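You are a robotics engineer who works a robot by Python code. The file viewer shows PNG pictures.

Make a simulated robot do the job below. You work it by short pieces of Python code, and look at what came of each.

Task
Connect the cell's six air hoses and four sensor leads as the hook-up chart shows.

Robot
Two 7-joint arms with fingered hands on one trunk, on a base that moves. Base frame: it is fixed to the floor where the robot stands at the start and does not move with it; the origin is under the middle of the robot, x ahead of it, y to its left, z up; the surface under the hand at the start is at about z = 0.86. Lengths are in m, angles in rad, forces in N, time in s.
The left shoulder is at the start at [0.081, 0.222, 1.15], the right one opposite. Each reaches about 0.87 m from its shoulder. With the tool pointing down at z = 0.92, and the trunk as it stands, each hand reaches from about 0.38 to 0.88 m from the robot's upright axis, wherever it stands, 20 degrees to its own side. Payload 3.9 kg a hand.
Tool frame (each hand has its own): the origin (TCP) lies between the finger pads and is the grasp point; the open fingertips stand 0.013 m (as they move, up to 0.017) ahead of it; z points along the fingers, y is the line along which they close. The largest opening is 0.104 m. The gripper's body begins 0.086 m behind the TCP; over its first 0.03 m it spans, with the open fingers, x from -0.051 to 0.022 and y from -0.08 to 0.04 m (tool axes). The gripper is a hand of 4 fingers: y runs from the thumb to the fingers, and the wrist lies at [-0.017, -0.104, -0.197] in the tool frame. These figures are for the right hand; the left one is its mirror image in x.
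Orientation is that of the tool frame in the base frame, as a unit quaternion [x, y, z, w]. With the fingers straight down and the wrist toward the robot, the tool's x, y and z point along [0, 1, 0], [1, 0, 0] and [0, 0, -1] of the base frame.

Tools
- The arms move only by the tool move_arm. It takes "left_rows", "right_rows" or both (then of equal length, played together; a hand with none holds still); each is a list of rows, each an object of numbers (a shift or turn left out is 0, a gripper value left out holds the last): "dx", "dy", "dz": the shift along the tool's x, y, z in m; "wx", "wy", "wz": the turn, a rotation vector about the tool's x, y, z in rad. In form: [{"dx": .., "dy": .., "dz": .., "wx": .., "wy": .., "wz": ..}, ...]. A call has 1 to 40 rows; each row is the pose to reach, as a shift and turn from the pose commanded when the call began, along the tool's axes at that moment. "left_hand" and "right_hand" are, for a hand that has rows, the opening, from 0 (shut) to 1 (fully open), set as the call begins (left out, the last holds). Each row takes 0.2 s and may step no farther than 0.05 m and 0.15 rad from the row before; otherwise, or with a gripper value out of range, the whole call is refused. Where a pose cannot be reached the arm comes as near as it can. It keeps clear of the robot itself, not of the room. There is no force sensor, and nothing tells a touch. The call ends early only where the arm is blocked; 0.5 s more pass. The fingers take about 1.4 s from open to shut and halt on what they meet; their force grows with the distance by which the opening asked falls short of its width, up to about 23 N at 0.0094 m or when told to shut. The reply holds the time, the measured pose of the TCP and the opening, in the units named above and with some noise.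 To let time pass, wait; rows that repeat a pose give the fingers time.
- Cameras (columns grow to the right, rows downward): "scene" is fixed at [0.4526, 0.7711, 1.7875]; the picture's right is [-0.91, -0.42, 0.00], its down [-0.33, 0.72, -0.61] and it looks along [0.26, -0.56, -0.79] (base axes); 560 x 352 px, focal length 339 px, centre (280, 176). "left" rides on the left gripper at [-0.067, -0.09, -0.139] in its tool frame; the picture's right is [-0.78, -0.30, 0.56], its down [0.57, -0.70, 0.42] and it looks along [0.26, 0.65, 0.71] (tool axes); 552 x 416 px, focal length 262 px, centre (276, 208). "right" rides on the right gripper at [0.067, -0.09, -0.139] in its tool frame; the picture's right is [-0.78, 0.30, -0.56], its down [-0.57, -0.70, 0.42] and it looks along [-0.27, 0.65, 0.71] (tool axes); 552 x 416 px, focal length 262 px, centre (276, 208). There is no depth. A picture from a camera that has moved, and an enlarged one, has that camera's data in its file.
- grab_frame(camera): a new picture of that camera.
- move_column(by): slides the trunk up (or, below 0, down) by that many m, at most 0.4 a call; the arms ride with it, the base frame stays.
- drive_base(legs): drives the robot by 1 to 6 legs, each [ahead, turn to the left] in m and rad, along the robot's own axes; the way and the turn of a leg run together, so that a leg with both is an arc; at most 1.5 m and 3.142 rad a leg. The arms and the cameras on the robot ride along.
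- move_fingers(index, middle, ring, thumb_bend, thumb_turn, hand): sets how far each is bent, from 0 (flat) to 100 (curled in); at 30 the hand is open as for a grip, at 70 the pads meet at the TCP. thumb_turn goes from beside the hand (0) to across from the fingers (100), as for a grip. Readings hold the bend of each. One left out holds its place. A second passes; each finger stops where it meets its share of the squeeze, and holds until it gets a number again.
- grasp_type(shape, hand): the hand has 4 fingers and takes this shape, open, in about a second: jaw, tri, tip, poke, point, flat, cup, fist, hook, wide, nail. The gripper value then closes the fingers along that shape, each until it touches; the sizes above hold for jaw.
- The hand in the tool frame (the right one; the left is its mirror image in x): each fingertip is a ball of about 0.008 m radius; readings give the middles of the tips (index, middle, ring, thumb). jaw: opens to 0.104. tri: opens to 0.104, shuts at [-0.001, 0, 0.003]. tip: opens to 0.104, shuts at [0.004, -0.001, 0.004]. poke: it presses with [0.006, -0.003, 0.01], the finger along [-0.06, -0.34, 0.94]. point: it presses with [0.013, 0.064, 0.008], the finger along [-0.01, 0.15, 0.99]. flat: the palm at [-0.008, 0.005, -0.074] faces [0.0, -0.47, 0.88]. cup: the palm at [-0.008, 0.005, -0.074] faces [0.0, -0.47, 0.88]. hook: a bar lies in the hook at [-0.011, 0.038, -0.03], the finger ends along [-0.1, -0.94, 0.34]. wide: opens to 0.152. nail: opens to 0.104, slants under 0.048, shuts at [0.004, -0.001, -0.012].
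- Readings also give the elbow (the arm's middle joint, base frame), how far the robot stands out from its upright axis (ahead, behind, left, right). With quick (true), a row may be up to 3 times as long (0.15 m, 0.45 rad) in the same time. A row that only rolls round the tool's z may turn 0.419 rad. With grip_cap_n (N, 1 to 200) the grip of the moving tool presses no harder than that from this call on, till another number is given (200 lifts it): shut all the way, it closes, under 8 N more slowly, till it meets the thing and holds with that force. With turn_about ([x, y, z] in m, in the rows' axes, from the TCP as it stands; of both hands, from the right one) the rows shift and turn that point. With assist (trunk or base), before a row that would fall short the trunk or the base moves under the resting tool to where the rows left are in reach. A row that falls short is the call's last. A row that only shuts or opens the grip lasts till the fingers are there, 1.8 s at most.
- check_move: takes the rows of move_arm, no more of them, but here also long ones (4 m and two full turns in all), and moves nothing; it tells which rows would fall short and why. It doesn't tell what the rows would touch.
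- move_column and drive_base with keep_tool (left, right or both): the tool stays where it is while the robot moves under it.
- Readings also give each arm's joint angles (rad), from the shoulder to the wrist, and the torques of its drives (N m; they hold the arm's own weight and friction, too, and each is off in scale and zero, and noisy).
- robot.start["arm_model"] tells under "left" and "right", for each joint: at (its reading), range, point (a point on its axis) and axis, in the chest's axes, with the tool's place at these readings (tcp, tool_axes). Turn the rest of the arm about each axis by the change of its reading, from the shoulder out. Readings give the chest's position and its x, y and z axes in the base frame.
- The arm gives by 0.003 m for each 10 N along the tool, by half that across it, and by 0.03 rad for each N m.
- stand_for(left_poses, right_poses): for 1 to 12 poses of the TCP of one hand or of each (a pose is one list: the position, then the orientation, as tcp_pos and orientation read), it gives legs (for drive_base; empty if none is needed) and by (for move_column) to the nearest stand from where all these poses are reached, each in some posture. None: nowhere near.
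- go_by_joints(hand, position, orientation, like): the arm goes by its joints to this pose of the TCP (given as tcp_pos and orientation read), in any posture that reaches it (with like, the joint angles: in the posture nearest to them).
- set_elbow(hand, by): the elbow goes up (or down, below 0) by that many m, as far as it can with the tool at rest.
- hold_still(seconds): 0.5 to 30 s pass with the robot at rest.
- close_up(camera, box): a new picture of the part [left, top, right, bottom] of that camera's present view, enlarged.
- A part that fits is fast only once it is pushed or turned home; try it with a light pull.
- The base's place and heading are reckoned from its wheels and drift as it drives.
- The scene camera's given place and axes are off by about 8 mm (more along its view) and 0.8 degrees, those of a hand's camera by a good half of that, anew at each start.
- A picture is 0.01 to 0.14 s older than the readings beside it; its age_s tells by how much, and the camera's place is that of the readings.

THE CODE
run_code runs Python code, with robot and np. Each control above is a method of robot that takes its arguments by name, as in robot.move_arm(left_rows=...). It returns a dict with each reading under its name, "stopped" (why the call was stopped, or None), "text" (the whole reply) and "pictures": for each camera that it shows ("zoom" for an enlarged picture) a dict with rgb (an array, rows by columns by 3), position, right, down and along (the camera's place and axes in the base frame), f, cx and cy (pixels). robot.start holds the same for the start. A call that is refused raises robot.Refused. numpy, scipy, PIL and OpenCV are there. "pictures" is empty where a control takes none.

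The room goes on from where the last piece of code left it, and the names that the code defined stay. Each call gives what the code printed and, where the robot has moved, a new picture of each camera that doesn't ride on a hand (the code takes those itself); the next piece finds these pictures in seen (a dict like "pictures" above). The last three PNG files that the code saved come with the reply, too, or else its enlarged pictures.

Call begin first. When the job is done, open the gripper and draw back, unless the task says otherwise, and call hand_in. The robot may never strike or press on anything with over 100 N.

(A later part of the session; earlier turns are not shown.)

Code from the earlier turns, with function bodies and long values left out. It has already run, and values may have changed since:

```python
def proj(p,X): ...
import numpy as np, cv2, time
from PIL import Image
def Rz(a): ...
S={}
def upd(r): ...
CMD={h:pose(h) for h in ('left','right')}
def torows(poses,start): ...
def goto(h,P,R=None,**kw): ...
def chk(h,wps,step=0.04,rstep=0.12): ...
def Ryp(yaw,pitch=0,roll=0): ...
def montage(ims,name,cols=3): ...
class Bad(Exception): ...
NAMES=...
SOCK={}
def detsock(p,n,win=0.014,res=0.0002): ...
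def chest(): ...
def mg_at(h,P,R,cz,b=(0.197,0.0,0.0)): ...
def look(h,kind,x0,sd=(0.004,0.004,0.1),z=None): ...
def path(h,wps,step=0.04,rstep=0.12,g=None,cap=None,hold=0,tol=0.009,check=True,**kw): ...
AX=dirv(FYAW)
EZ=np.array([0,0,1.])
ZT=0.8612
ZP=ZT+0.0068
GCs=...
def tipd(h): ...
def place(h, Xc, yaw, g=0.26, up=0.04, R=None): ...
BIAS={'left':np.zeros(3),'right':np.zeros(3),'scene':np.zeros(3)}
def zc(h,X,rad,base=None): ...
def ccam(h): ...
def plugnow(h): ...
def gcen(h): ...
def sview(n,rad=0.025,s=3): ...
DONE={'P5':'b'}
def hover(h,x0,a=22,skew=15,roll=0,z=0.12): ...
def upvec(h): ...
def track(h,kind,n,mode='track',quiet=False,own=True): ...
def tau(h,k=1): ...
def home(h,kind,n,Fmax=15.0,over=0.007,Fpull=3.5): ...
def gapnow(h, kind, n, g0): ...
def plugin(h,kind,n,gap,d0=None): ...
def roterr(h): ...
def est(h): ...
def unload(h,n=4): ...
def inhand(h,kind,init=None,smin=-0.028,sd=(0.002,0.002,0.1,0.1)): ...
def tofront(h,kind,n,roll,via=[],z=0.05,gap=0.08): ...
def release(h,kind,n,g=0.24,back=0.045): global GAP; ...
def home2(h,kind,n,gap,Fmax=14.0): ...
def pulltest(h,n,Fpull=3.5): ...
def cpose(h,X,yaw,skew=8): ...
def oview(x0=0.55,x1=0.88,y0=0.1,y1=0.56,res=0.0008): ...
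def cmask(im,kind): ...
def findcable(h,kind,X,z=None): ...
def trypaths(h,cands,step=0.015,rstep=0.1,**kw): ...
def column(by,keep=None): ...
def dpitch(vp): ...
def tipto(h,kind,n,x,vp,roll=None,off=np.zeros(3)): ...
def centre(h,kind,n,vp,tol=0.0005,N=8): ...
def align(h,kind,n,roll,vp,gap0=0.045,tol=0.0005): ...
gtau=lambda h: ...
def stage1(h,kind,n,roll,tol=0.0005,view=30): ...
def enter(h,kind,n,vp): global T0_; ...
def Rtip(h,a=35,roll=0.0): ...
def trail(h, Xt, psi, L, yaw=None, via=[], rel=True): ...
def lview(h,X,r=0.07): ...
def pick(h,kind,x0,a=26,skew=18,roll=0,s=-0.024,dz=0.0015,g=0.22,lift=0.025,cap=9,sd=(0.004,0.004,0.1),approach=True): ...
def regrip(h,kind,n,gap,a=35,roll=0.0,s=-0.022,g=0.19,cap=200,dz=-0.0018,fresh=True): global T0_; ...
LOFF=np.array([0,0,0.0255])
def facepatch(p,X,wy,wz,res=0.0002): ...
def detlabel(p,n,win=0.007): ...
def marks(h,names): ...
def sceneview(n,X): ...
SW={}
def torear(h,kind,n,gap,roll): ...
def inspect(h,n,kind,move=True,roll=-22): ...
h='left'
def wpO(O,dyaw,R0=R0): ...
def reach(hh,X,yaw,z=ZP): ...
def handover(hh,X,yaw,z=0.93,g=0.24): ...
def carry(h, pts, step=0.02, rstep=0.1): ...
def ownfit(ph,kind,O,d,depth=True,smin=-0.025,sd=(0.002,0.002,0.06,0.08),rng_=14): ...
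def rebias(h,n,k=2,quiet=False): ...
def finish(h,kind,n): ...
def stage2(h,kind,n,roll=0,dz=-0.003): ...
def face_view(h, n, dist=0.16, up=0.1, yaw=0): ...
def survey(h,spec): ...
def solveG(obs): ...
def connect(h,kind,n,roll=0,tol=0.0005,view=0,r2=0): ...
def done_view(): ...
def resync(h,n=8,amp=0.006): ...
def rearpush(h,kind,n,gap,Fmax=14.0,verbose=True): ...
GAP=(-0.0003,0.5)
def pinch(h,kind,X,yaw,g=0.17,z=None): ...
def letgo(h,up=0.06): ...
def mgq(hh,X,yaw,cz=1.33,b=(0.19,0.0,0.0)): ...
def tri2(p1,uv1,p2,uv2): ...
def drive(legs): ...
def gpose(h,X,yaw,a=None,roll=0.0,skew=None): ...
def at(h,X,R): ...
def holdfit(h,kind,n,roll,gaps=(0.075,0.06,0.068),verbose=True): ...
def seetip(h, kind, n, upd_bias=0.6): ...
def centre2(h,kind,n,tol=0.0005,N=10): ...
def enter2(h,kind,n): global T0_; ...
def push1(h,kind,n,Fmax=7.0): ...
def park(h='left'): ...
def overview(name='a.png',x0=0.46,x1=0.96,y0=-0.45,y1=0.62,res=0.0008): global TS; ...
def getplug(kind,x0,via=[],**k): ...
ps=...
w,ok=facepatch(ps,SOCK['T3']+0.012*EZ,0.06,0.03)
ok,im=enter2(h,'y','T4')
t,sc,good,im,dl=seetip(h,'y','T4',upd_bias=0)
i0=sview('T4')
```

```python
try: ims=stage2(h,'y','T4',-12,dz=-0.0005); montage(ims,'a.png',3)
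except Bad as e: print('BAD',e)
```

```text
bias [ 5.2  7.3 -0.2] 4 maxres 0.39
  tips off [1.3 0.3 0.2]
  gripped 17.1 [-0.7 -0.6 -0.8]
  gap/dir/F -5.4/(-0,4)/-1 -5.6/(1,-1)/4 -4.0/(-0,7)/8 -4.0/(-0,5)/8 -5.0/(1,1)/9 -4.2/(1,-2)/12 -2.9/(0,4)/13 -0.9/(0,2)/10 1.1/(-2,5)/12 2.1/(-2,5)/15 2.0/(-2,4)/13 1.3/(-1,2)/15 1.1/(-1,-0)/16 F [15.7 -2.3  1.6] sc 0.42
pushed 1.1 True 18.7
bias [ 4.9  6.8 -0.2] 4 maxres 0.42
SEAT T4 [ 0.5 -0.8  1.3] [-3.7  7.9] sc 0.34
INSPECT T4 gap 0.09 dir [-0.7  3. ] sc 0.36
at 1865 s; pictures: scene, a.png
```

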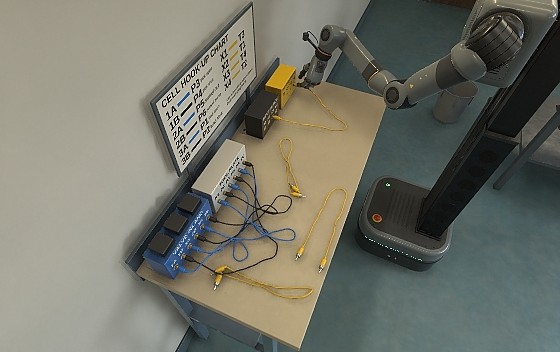

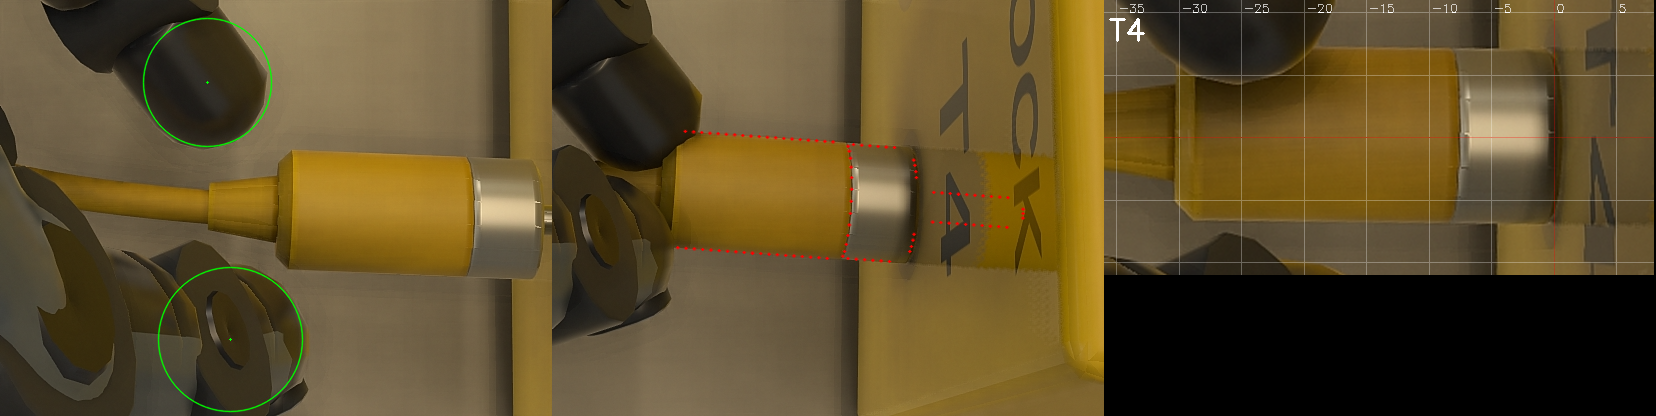

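```python
done_view(); montage([zc('scene',[0.71,0.08,ZP],0.10)['rgb']],'b.png',1)
```

```text
Traceback (most recent call last):
  File "code197", line 1, in <module>
    done_view(); montage([zc('scene',[0.71,0.08,ZP],0.10)['rgb']],'b.png',1)
    ~~~~~~~~~^^
  File "code156", line 2, in done_view
    goto(h,CMD[h][0]+[-0.06,0,0.0],None); shape(h,'nail',0.26); BIAS[h]=B0.copy(); park(); overview()
                                                                                   ~~~~^^
  File "code191", line 4, in park
    path(h,[(Pu,R),(np.array([0.40,0.60+by,1.02]),Ryp(50,0))])
    ~~~~^^^^^^^^^^^^^^^^^^^^^^^^^^^^^^^^^^^^^^^^^^^^^^^^^^^^^^
  File "code33", line 13, in path
    if 'every row' not in c: raise Bad('unreach: '+c[:300])
                             ^^^^^^^^^^^^^^^^^^^^^^^^^^^^^^
Bad: unreach: left hand would fall short: row 13, 14, 15, 16, 17, 18, 19 (row 13: the arm would meet the robot's body; short by 0.037 m and 0.087 rad; another posture of the arm reaches the last pose; with assist the robot looks for a place from which the rows are in reach)
left fingertips at the last pose, as no
at 1869 s; pictures: scene
```

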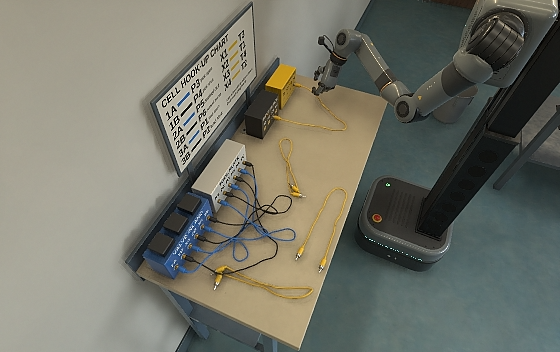

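```python
def park(h='left'):
    P,R=CMD[h]; Pu=np.array([min(P[0],0.74),P[1],max(P[2],1.0)]); by=S['robot x, y, heading'][1]
    path(h,[(Pu,R),(np.array([0.66,max(P[1],0.36+by),1.01]),Ryp(5,0)),(np.array([0.42,0.62+by,1.02]),Ryp(50,0))])
overview(); montage([zc('scene',[0.71,0.08,ZP],0.10)['rgb']],'b.png',1)
```

```text
at 1869 s; pictures: a.png, b.png
```

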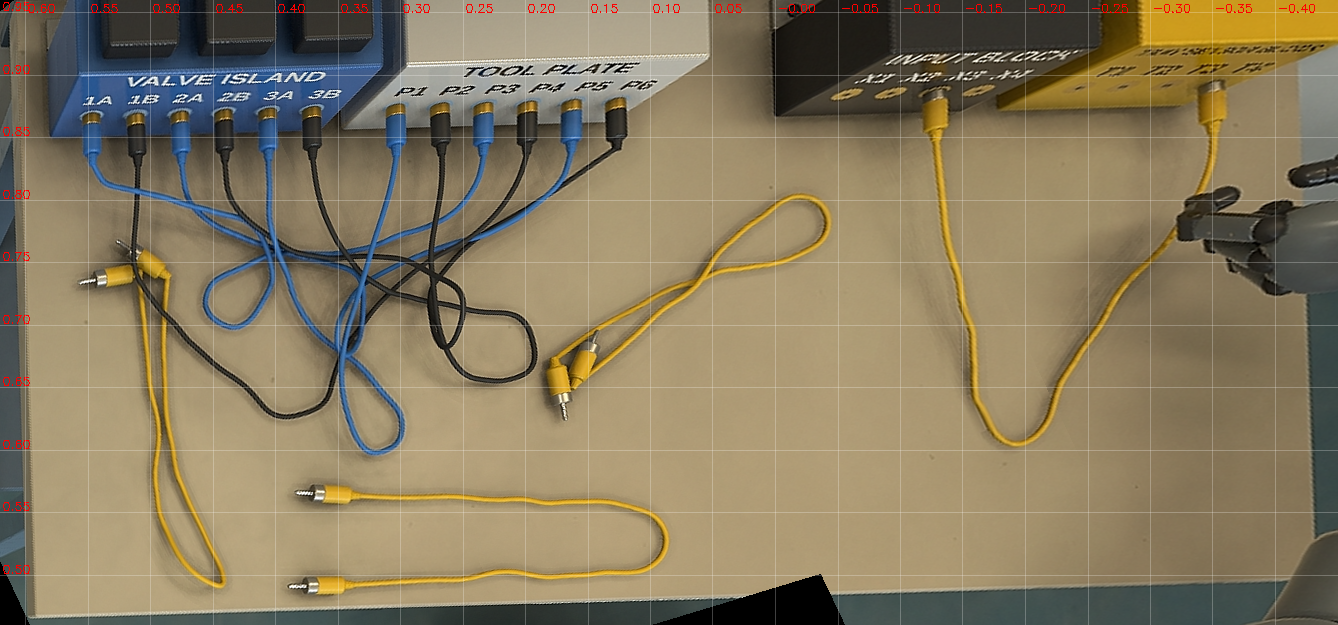

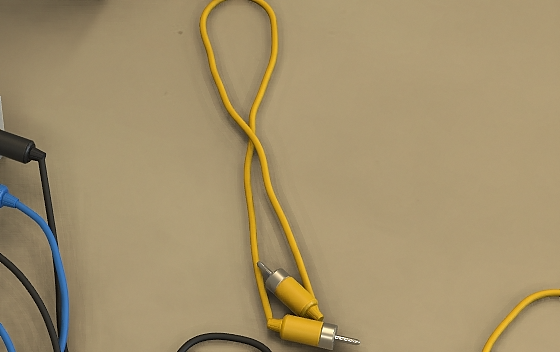

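```python
path(h,[cpose(h,[0.70,-0.15,ZP+0.14],np.radians(-45)),cpose(h,[0.755,0.035,ZP+0.11],np.radians(-52))],step=0.04)
ims=pinch(h,'y',[0.783,0.014],np.radians(-52))
R=CMD[h][1]
path(h,[at(h,[0.76,0.04,0.97],R),at(h,[0.73,0.08,1.13],R)],step=0.012)
column(0.15); upd(robot.hold_still(seconds=2)); print(gcen(h),tipd(h))
ps=zc('scene',[0.73,0.08,1.0],0.25); ph=ccam(h)
montage([ps['rgb'],ph['rgb']],'a.png',2)
```

```text
cable [0.7846 0.015 ] -58.2
  tips [0.1 1.3]
  tipd 14.7
[0.7296 0.08   1.2798] 14.7
at 1889 s; pictures: scene, a.png
```

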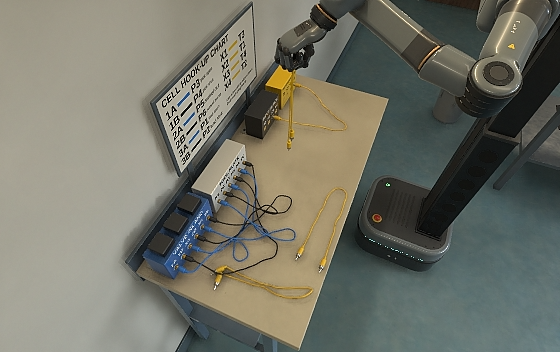

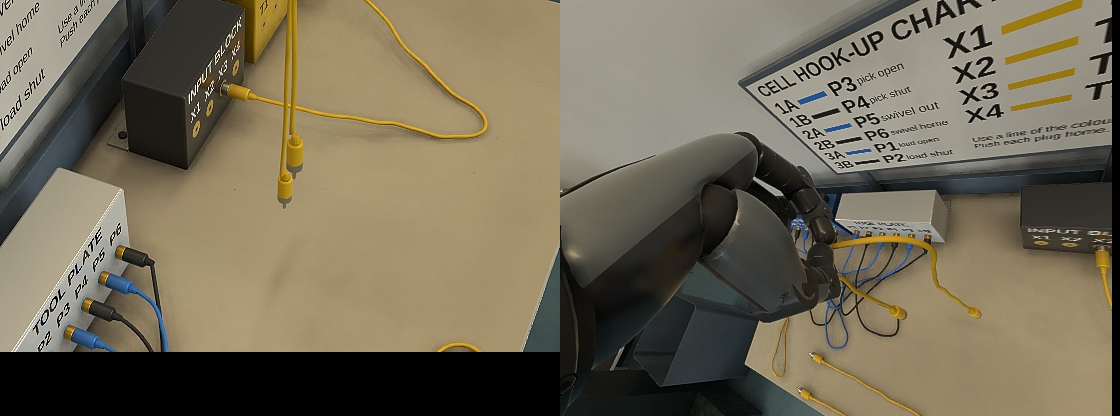

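```python
for a in ((285,188),(294,152)):
    for b in ((338,312),(414,313)): print(a,b,tri2(ps,a,ph,b))
print(gcen(h))
```

```text
(285, 188) (338, 312) (array([0.707, 0.123, 1.038]), np.float64(0.0002))
(285, 188) (414, 313) (array([0.738, 0.046, 0.947]), np.float64(0.0006))
(294, 152) (338, 312) (array([0.706, 0.11 , 1.069]), np.float64(0.0))
(294, 152) (414, 313) (array([0.734, 0.039, 0.99 ]), np.float64(0.0003))
[0.7296 0.08   1.2798]
at 1889 s; pictures: none, as the robot has not moved
```

```python
Z=ZT; R1=Rz(-0.35)@R
w1=[at(h,[0.757,-0.045,Z+0.40],R1),at(h,[0.757,-0.04,Z+0.365],R1),at(h,[0.745,0.02,Z+0.35],R1),at(h,[0.725,0.10,Z+0.312],R1),at(h,[0.70,0.155,Z+0.27],R1)]
w2=[at(h,[0.65,0.04,Z+0.27],R1),at(h,[0.625,-0.085,Z+0.262],R1),at(h,[0.62,-0.075,Z+0.238],R1),at(h,[0.612,0.03,Z+0.215],R1),at(h,[0.605,0.125,Z+0.155],R1),at(h,[0.60,0.175,Z+0.07],R1),at(h,[0.60,0.19,Z+0.022],R1)]
print(chk(h,w1+w2,0.045,0.14)[:200])
path(h,w1,step=0.009); column(-0.07,keep='left'); path(h,w2,step=0.009)
letgo(h); park(); overview()
```

```text
every row is in reach
left fingertips at the last pose, as now bent (base frame): [[0.602, 0.182, 0.881], [0.59, 0.197, 0.926], [0.581, 0.214, 0.933], [0.587, 0.183, 0.882]]
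at 1924 s; pictures: scene, a.png
```

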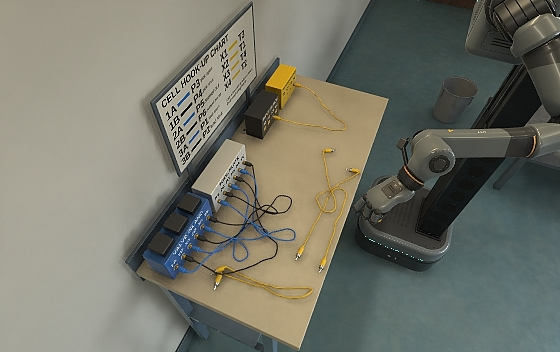

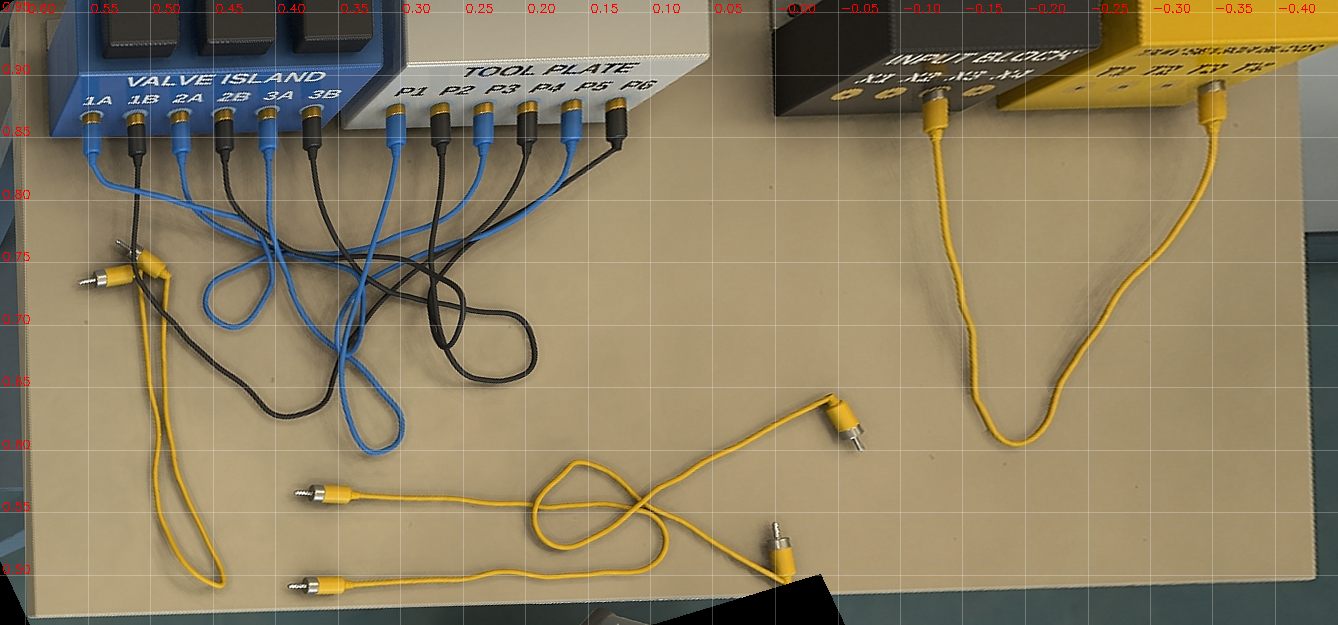

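```python
print(chest()[0])
x0=[0.516,-0.005,np.radians(8)]
w=[hover(h,x0,a=26,skew=3,z=0.10)]
print(chk(h,w+[gpose(h,[0.52,-0.005,ZP],x0[2],a=np.radians(26),skew=np.radians(3))],0.045,0.14)[:300])
print(chk(h,[hover(h,x0,a=18,skew=3,z=0.10),gpose(h,[0.52,-0.005,ZP],x0[2],a=np.radians(18),skew=np.radians(3))],0.045,0.14)[:300])
```

```text
[ 0.2016 -0.3827  1.3958]
every row is in reach
left fingertips at the last pose, as now bent (base frame): [[0.519, 0.007, 0.869], [0.491, -0.02, 0.89], [0.471, -0.028, 0.889], [0.518, -0.032, 0.865]]
every row is in reach
left fingertips at the last pose, as now bent (base frame): [[0.519, 0.007, 0.868], [0.494, -0.019, 0.894], [0.475, -0.027, 0.896], [0.518, -0.032, 0.866]]
at 1924 s; pictures: scene
```

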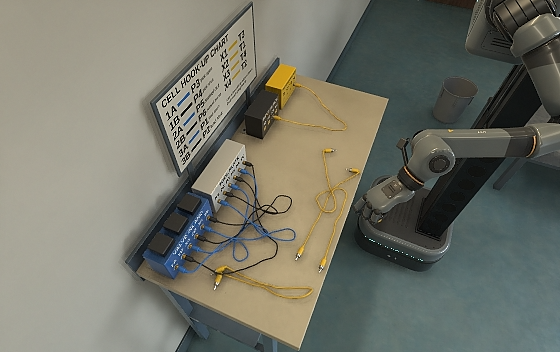

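```python
path(h,w+[hover(h,x0,a=26,skew=3,z=0.04)],step=0.03,g=0.2,cap=200,hold=2)
x,sc,im=look(h,'y',np.array(x0),(0.006,0.006,0.12)); print(x,np.degrees(x[2]),sc)
montage([im,ccam(h)['rgb']],'a.png',2)
```

```text
[ 0.5162 -0.0006  0.1828] 10.473613482238648 0.49385156026121096
at 1927 s; pictures: scene, a.png
```

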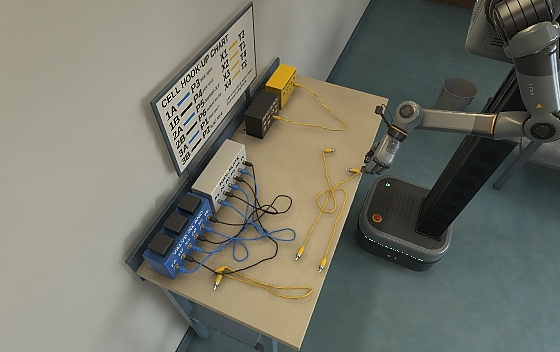

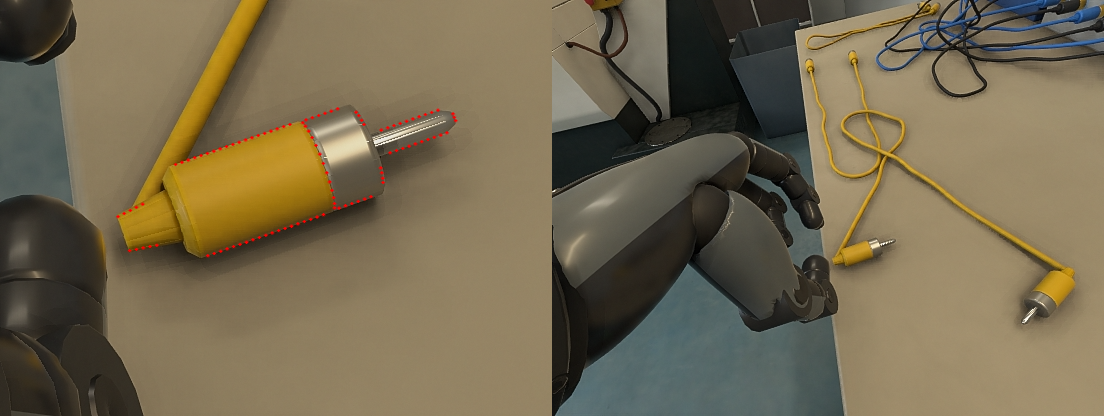

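```python
def roughpick(kind,x,skew=3,s=-0.0095,hh='left'):
    try: ims=pick(hh,kind,x,skew=skew,s=s,g=0.2)
    except Bad as e:
        print('note',e)
        if 'bad hold' not in str(e) or not 22<tipd(hh)<28: raise
roughpick('y',x)
i1=ccam(h)['rgb']
O0,d0=plugnow(h)
carry(h,[([O0[0]+0.02,O0[1],0.93],5),([0.66,0.0,0.94],-15),([0.775,-0.01,0.92],-30)],step=0.015)
place(h,np.array([0.76,0.0]),np.radians(-30),g=0.24)
park(); overview()
```

```text
seen [ 0.5159 -0.001 ] 10.4 sc 0.50
  down [ 0.3 -1.2  1.9] [3.4 0.4]
  closed 26.1 [2.8 2.3]
inhand sc 0.26 O_tool [-11.6  -5.5  -3.8] d_tool [-0.87 -0.16  0.47] yaw,pitch [ 4.7 -2.6] grip s -11.8 tips above axis 4.3 tipd 24.4
note bad hold
at 1949 s; pictures: scene, a.png
```

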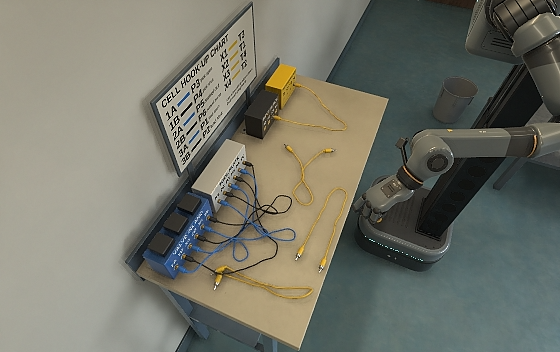

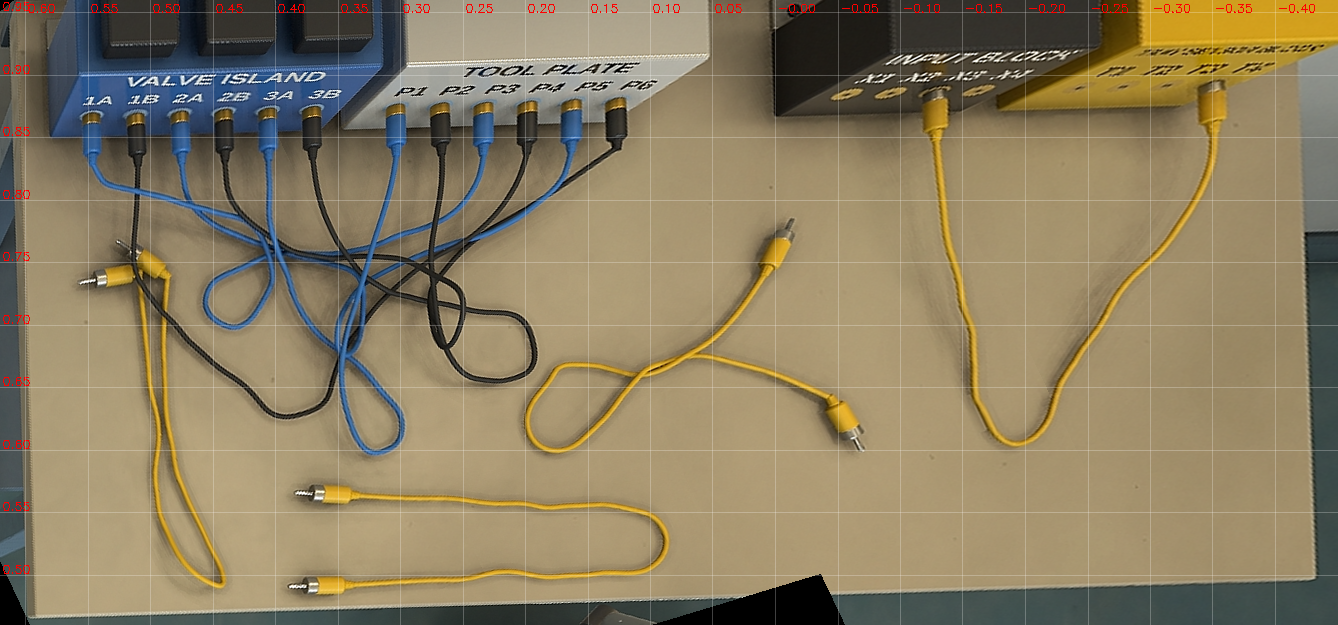

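```python
def lead_in(n,roll,tries=3):
    ims=holdfit(h,'y',n,roll)
    for t in range(tries):
        i3=centre2(h,'y',n); ok,im=enter2(h,'y',n)
        if ok: break
        print('  missed'); goto(h,CMD[h][0]-0.016*AX,CMD[h][1],check=False,step=0.005)
        if t==tries-1: montage(ims+[i3,im],'a.png',2); raise Bad('no entry')
        ims=holdfit(h,'y',n,roll,gaps=(0.06,0.07))
    push1(h,'y',n)
    t,sc,good,im2,dl=seetip(h,'y',n,upd_bias=0); print('  seen',(t*1000).round(1),'%.2f'%sc,good); i0=sview(n)
    if not (t[0]>0.0055 and (good or t[0]>0.008)): montage(ims+[im,im2,i0],'a.png',3); raise Bad('not surely in')
    return [ims[0],im]+release(h,'y',n,g=0.23,back=0.055)[:1]
def lead(n,roll,r2):
    ims=lead_in(n,roll); montage(ims,'a.png',3)
    ims+=stage2(h,'y',n,r2,dz=-0.0005); montage(ims,'a.png',3)
try:
    ims=getplug('y',[0.763,-0.003,-28])
    O0,d0=plugnow(h)
    carry(h,[([O0[0],O0[1],0.97],-30),([0.73,-0.14,1.0],-25),([0.73,-0.26,0.98],-20)])
    column(1.32-chest()[0][2],keep='left'); resync(h,6)
    im,sc=inhand(h,'y')
    tofront(h,'y','T3',-22,z=0.03,gap=0.085)
    montage([ims[1],im,ccam(h)['rgb']],'b.png',3)
    lead('T3',-22,-12)
except Bad as e: print('BAD',e)
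```

```text
seen [ 0.7604 -0.0015] -28.1 sc 0.51
  down [0.8 0.7 1.5] [2.3 0.7]
  closed 25.7 [3. 1.]
inhand sc 0.41 O_tool [-18.  -11.9  -4.7] d_tool [-0.82 -0.5   0.27] yaw,pitch [-40.    6.6] grip s -17.9 tips above axis 2.8 tipd 25.8
resync [ 0.  -0.8 -1.4] [1.  0.7 0.7] [ 0.11 -0.05 -0.04]
inhand sc 0.50 O_tool [-19.1 -11.5  -5.2] d_tool [-0.86 -0.46  0.2 ] yaw,pitch [-18.1  11.3] grip s -17.4 tips above axis 3.3 tipd 25.5
BAD unreach: left hand would fall short: row 2, 3, 4, 5, 6 (row 2: the arm would meet the robot's body; short by 0.008 m and 0.07 rad; another posture of the arm reaches the last pose; with assist the robot looks for a place from which the rows are in reach)
left fingertips at the last pose, as now bent (base fr
at 1969 s; pictures: scene, 4682_zoom.png, 4689_zoom.png, 4700_zoom.png
```

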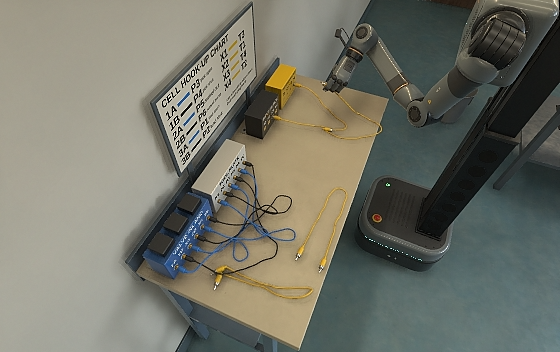

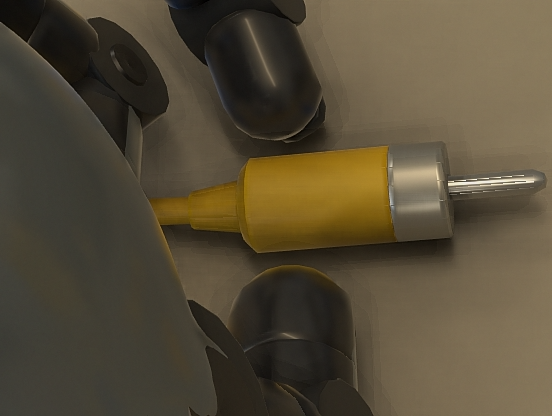

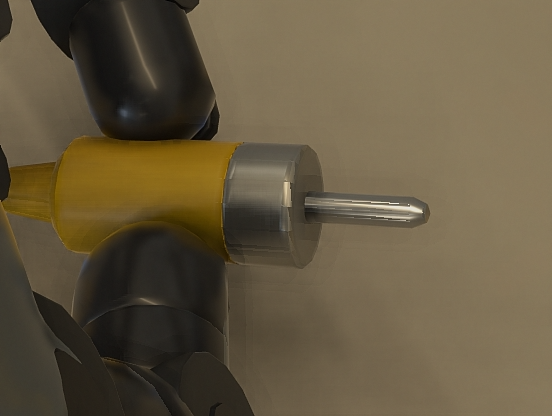

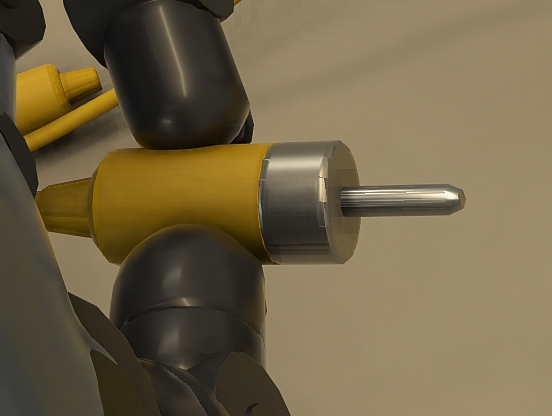

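```python
overview(y0=-0.45,y1=0.25,x0=0.42,res=0.0007); montage([ccam(h)['rgb'],zc('scene',[0.60,-0.2,ZP],0.13)['rgb']],'b.png',2)
```

```text
at 1969 s; pictures: a.png, b.png
```

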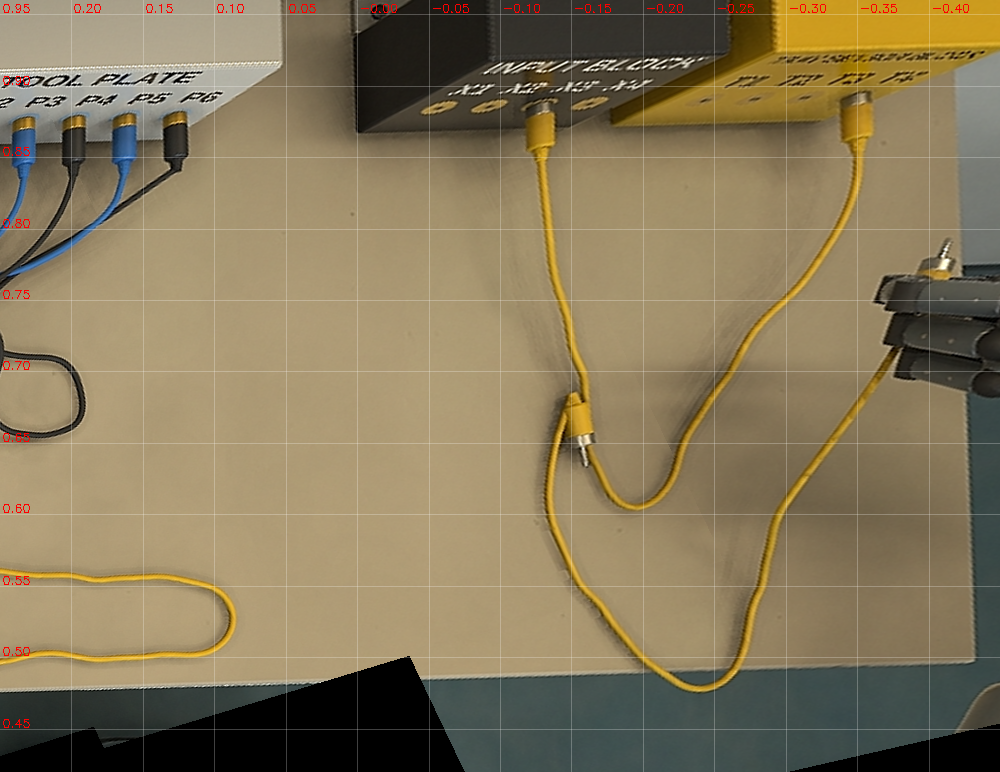

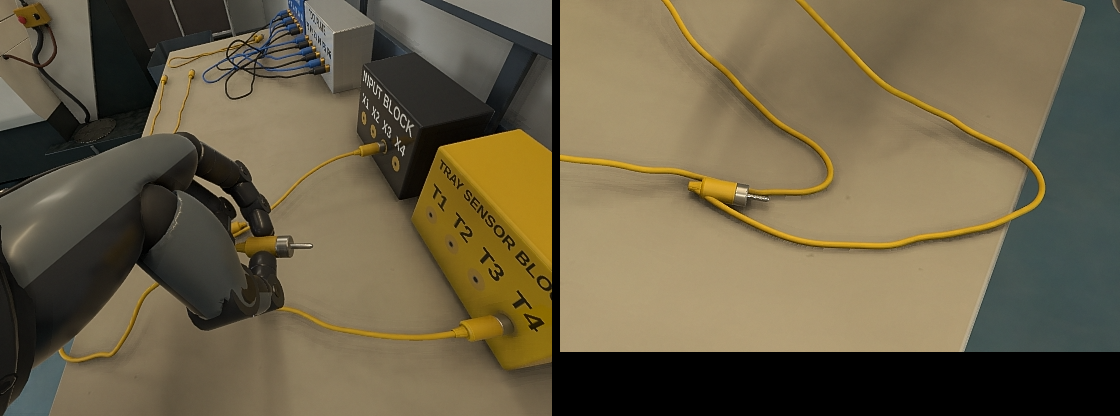

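```python
def putdown(X,yaw,g=0.24,up=0.04):
    # lay the held plug down flat, keeping the hand's present tilt about the plug axis
    O0,d0=plugnow(h); y0=np.degrees(np.arctan2(d0[1],d0[0]))
    carry(h,[([X[0],X[1],0.92],y0+((yaw-y0+180)%360-180))],step=0.015); place(h,np.array(X),np.radians(yaw),g=g,up=up)
BIAS[h]=np.array([0.0035,0.0065,0.0003])
putdown([0.755,-0.205],-30)
x0=np.array([0.755,-0.205,np.radians(-30)])
goto(h,*hover(h,x0,a=26,skew=18,z=0.05),hold=2)
x,sc,im=look(h,'y',x0,(0.006,0.006,0.12)); print(x,np.degrees(x[2]),sc); montage([im,ccam(h)['rgb']],'a.png',2)
```

```text
[ 0.7534 -0.2031  0.0293] 1.6798414004712006 0.514468434421407
at 1976 s; pictures: scene, a.png
```

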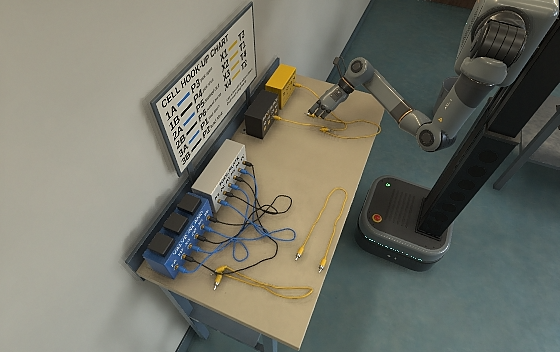

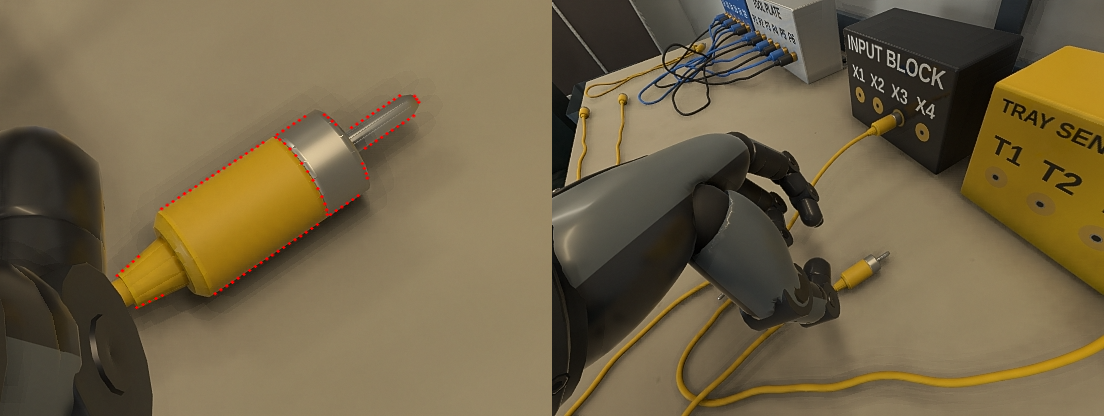

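```python
try:
    ims=pick(h,'y',x,skew=16,s=-0.0245); montage(ims+[ccam(h)['rgb']],'a.png',2)
except Bad as e: print('BAD',e)
```

```text
seen [ 0.7536 -0.2022] 1.7 sc 0.54
  down [-0.4 -0.7  2. ] [2.9 1.1]
  closed 26.1 [3.  1.4]
inhand sc 0.47 O_tool [-21.6 -11.7   1. ] d_tool [-0.84 -0.41  0.36] yaw,pitch [-6.6  3. ] grip s -23.2 tips above axis 5.6 tipd 25.1
at 1984 s; pictures: scene, a.png
```

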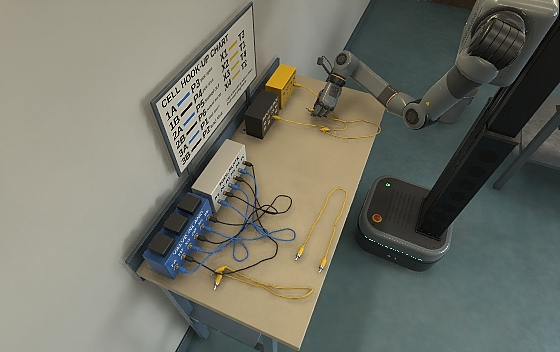

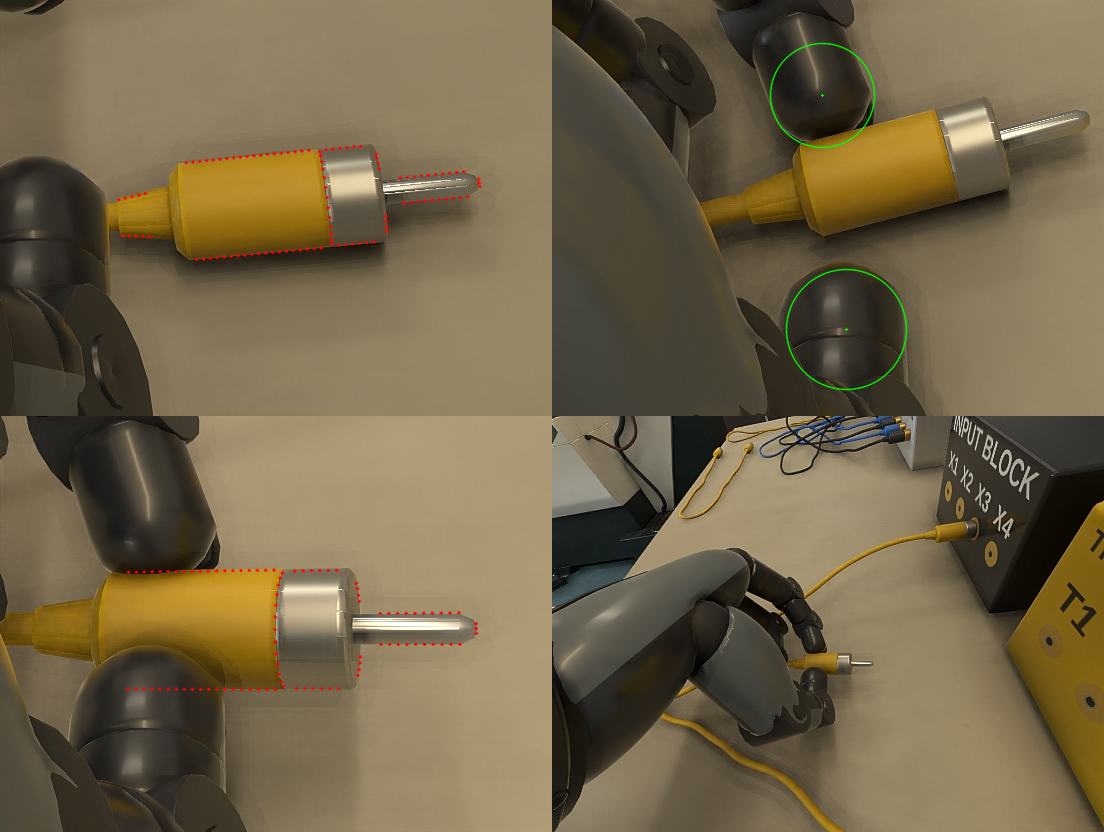

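```python
try:
    O0,d0=plugnow(h); carry(h,[([O0[0],O0[1]-0.01,0.93],-8)])
    tofront(h,'y','T3',-22,z=0.025,gap=0.085)
    lead('T3',-22,-12)
except Bad as e: print('BAD',e)
```

```text
hf True bias [4.3 6.4 0.2] sc 0.44 0.45 own [0.3 1.8] st [ 0.7 -0.8] O [-22.4 -12.7  -0.8] skew [ 0.2  0.1 -0. ]
  hf True bias [4.4 6.5 0.2] sc 0.43 0.45 own [-0.1  1.6] st [0.1 0.3] O [-22.3 -12.6  -0.8] skew [ 0.3  0.1 -0. ]
  hf True bias [3.8 6.8 0.1] sc 0.42 0.45 own [0.3 1.2] st [0.4 0.2] O [-22.4 -12.7  -0.9] skew [ 0.1  0.1 -0. ]
   centre [-3.2  0.  -0.1] 0.39 [0.2 0.1]
  tip [ 1.  -0.1  0.4] sc 0.39 hand [1.4 0.  0.1] F [-0.2 -0.7  0.4]
  tip [ 3.2 -0.   0.2] sc 0.38 hand [2.9 0.  0.2] F [ 1.5 -0.3 -0.4]
  push1 [(-11.1, 1.5), (-9.5, 2.7), (-8.1, 4.0), (-8.0, 4.3), (-5.1, 3.9), (-3.2, 5.6), (-3.1, 8.5)] [ 8.5  0.4 -1. ]
  seen [7.9 1.  1.1] 0.32 True
bias [ 4.2  7.  -0.1] 4 maxres 0.33
SEAT T3 [-5.8  0.3 -1.1] [-0.3 -0.7] sc 0.49
bias [4.  6.6 0.2] 4 maxres 0.44
  tips off [ 0.1 -1.1  0.4]
  gripped 15.9 [ 1.  -1.6  0.1]
  gap/dir/F -6.0/(2,0)/1 -5.6/(1,5)/5 -5.6/(1,4)/7 -4.8/(1,1)/9 -5.0/(0,1)/11 -2.3/(-0,2)/10 -0.2/(-1,4)/11 -0.3/(-1,1)/13 -0.5/(-1,-0)/14 F [14.1 -2.6  0. ] sc 0.41
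pushed -0.5 True 16.3
bias [3.2 7.1 1.2] 4 maxres 0.39
SEAT T3 [-1.1  0.7 -1.5] [ 0.3 -8.4] sc 0.38
INSPECT T3 gap -0.68 dir [-0.6 -1. ] sc 0.35
at 2023 s; pictures: scene, a.png
```

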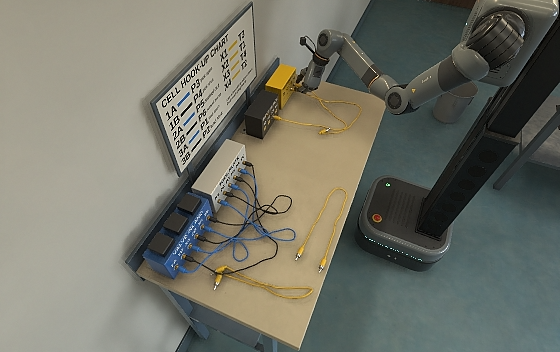

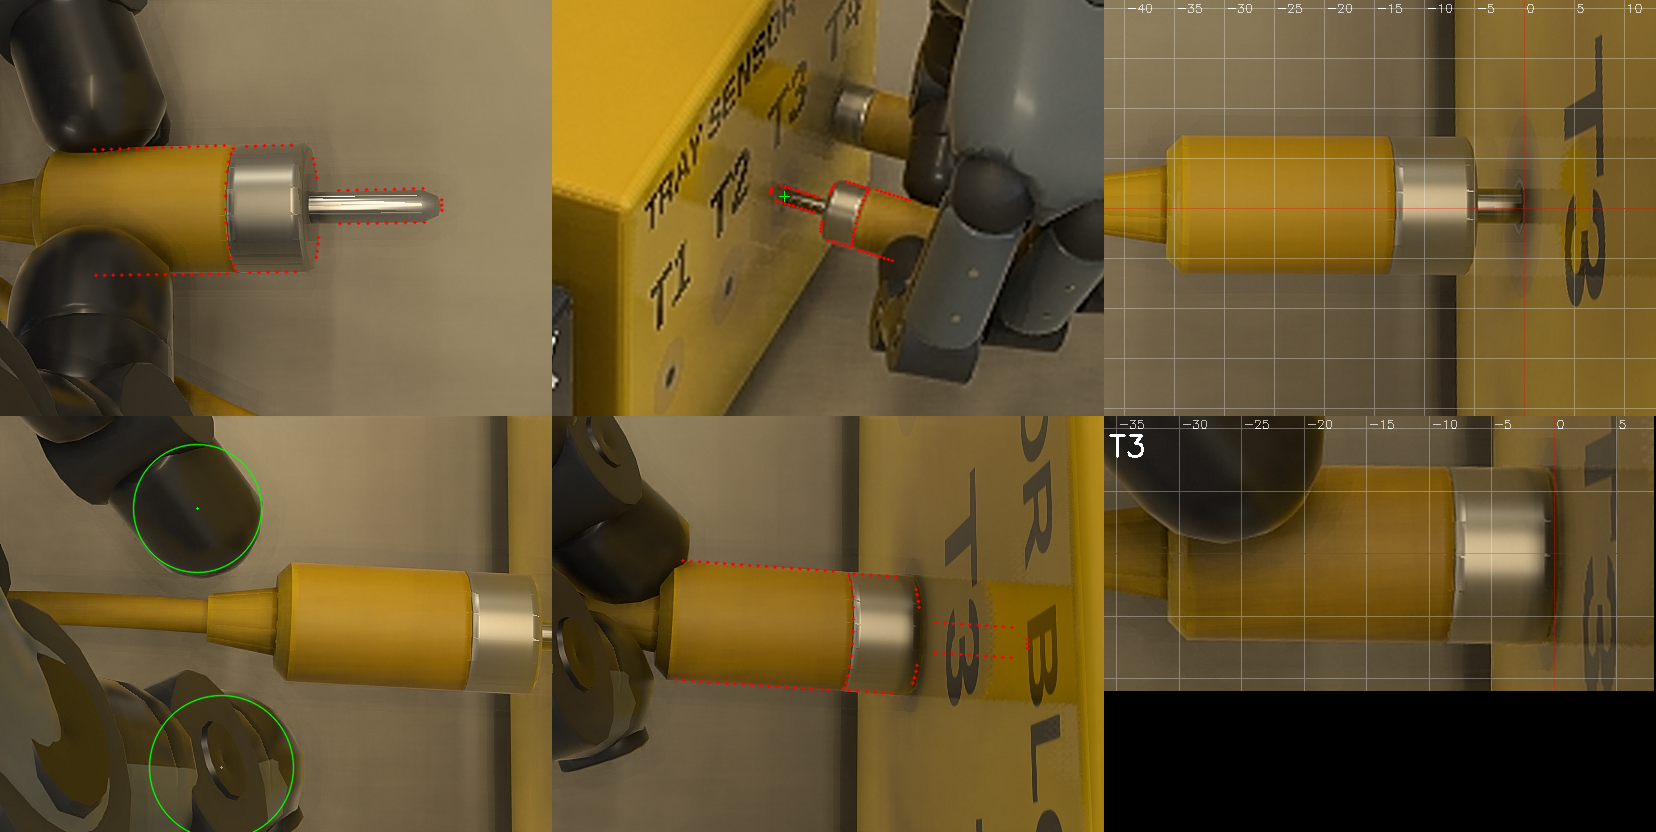

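```python
done_view()
```

```text
at 2034 s; pictures: scene, a.png
```

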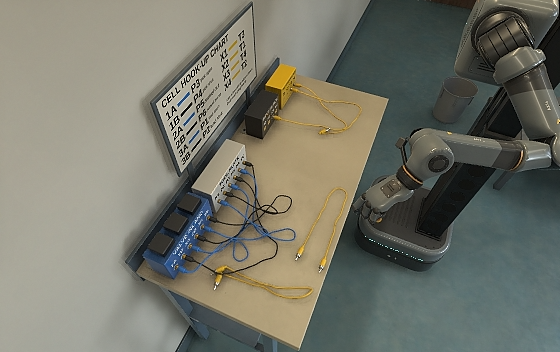

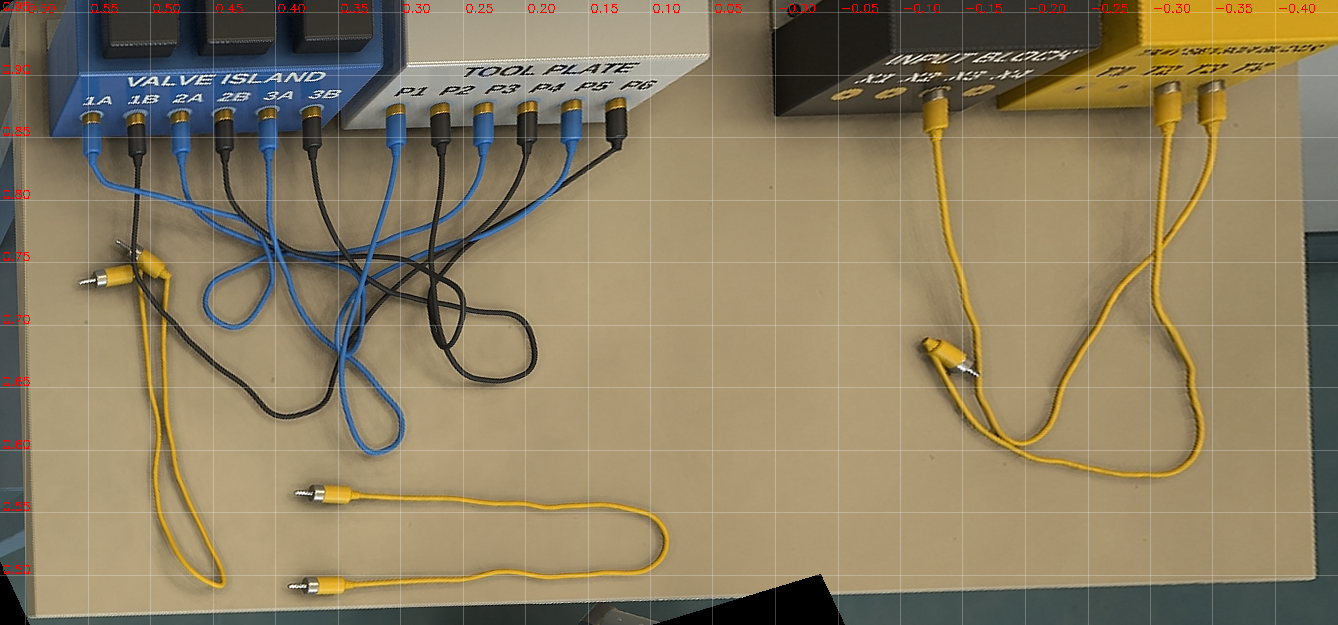

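```python
column(0.05)
path(h,[cpose(h,[0.62,0.05,ZP+0.15],np.radians(-30)),cpose(h,[0.585,-0.21,ZP+0.10],np.radians(-100))],step=0.04)
ims=pinch(h,'y',[0.586,-0.245],np.radians(-100))
R=CMD[h][1]
path(h,[at(h,[0.61,-0.22,0.96],R),at(h,[0.66,-0.17,1.10],R)],step=0.012); upd(robot.hold_still(seconds=1))
ps=zc('scene',[0.68,-0.15,0.95],0.2); ph=ccam(h); print(gcen(h))
montage([ps['rgb'],ph['rgb']],'a.png',2)
```

```text
cable [ 0.5864 -0.2451] -105.2
  tips [1.1 1.4]
  tipd 14.0
[ 0.6646 -0.1716  1.1009]
at 2051 s; pictures: scene, a.png
```

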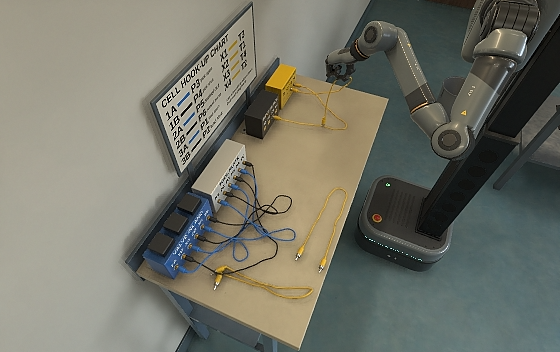

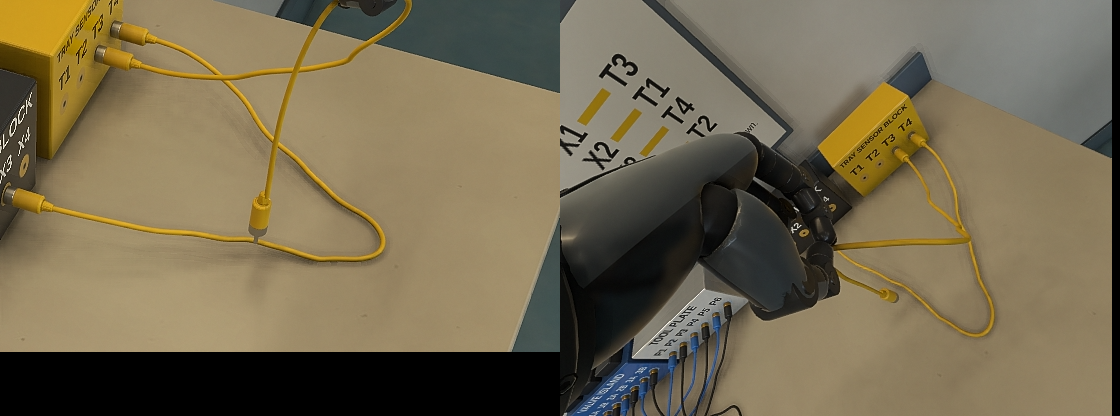

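```python
Xp,_=tri2(ps,(260,215),ph,(330,297)); g=gcen(h); print(Xp-g,_)
Ht=g[2]-Xp[2]+0.029; print(Ht); Z=ZT; R1=Rz(np.radians(-45))@R
w=[at(h,[0.70,-0.07,Z+Ht+0.025],Rz(np.radians(-20))@R),at(h,[0.755,0.015,Z+Ht+0.015],R1),at(h,[0.745,0.015,Z+Ht-0.003],R1),at(h,[0.685,-0.005,Z+Ht-0.018],R1),at(h,[0.625,-0.025,Z+0.68*Ht],R1),at(h,[0.585,-0.04,Z+0.3*Ht],R1),at(h,[0.57,-0.045,Z+0.022],R1)]
print(chk(h,w,0.045,0.14)[:120])
path(h,w,step=0.009); letgo(h); park(); overview()
```

```text
[ 0.0204  0.0296 -0.1869] 0.0068
0.2158906972998413
every row is in reach
left fingertips at the last pose, as now bent (base frame): [[0.572, -0.058, 0.882], [0.581, -0.04
at 2074 s; pictures: scene, a.png
```

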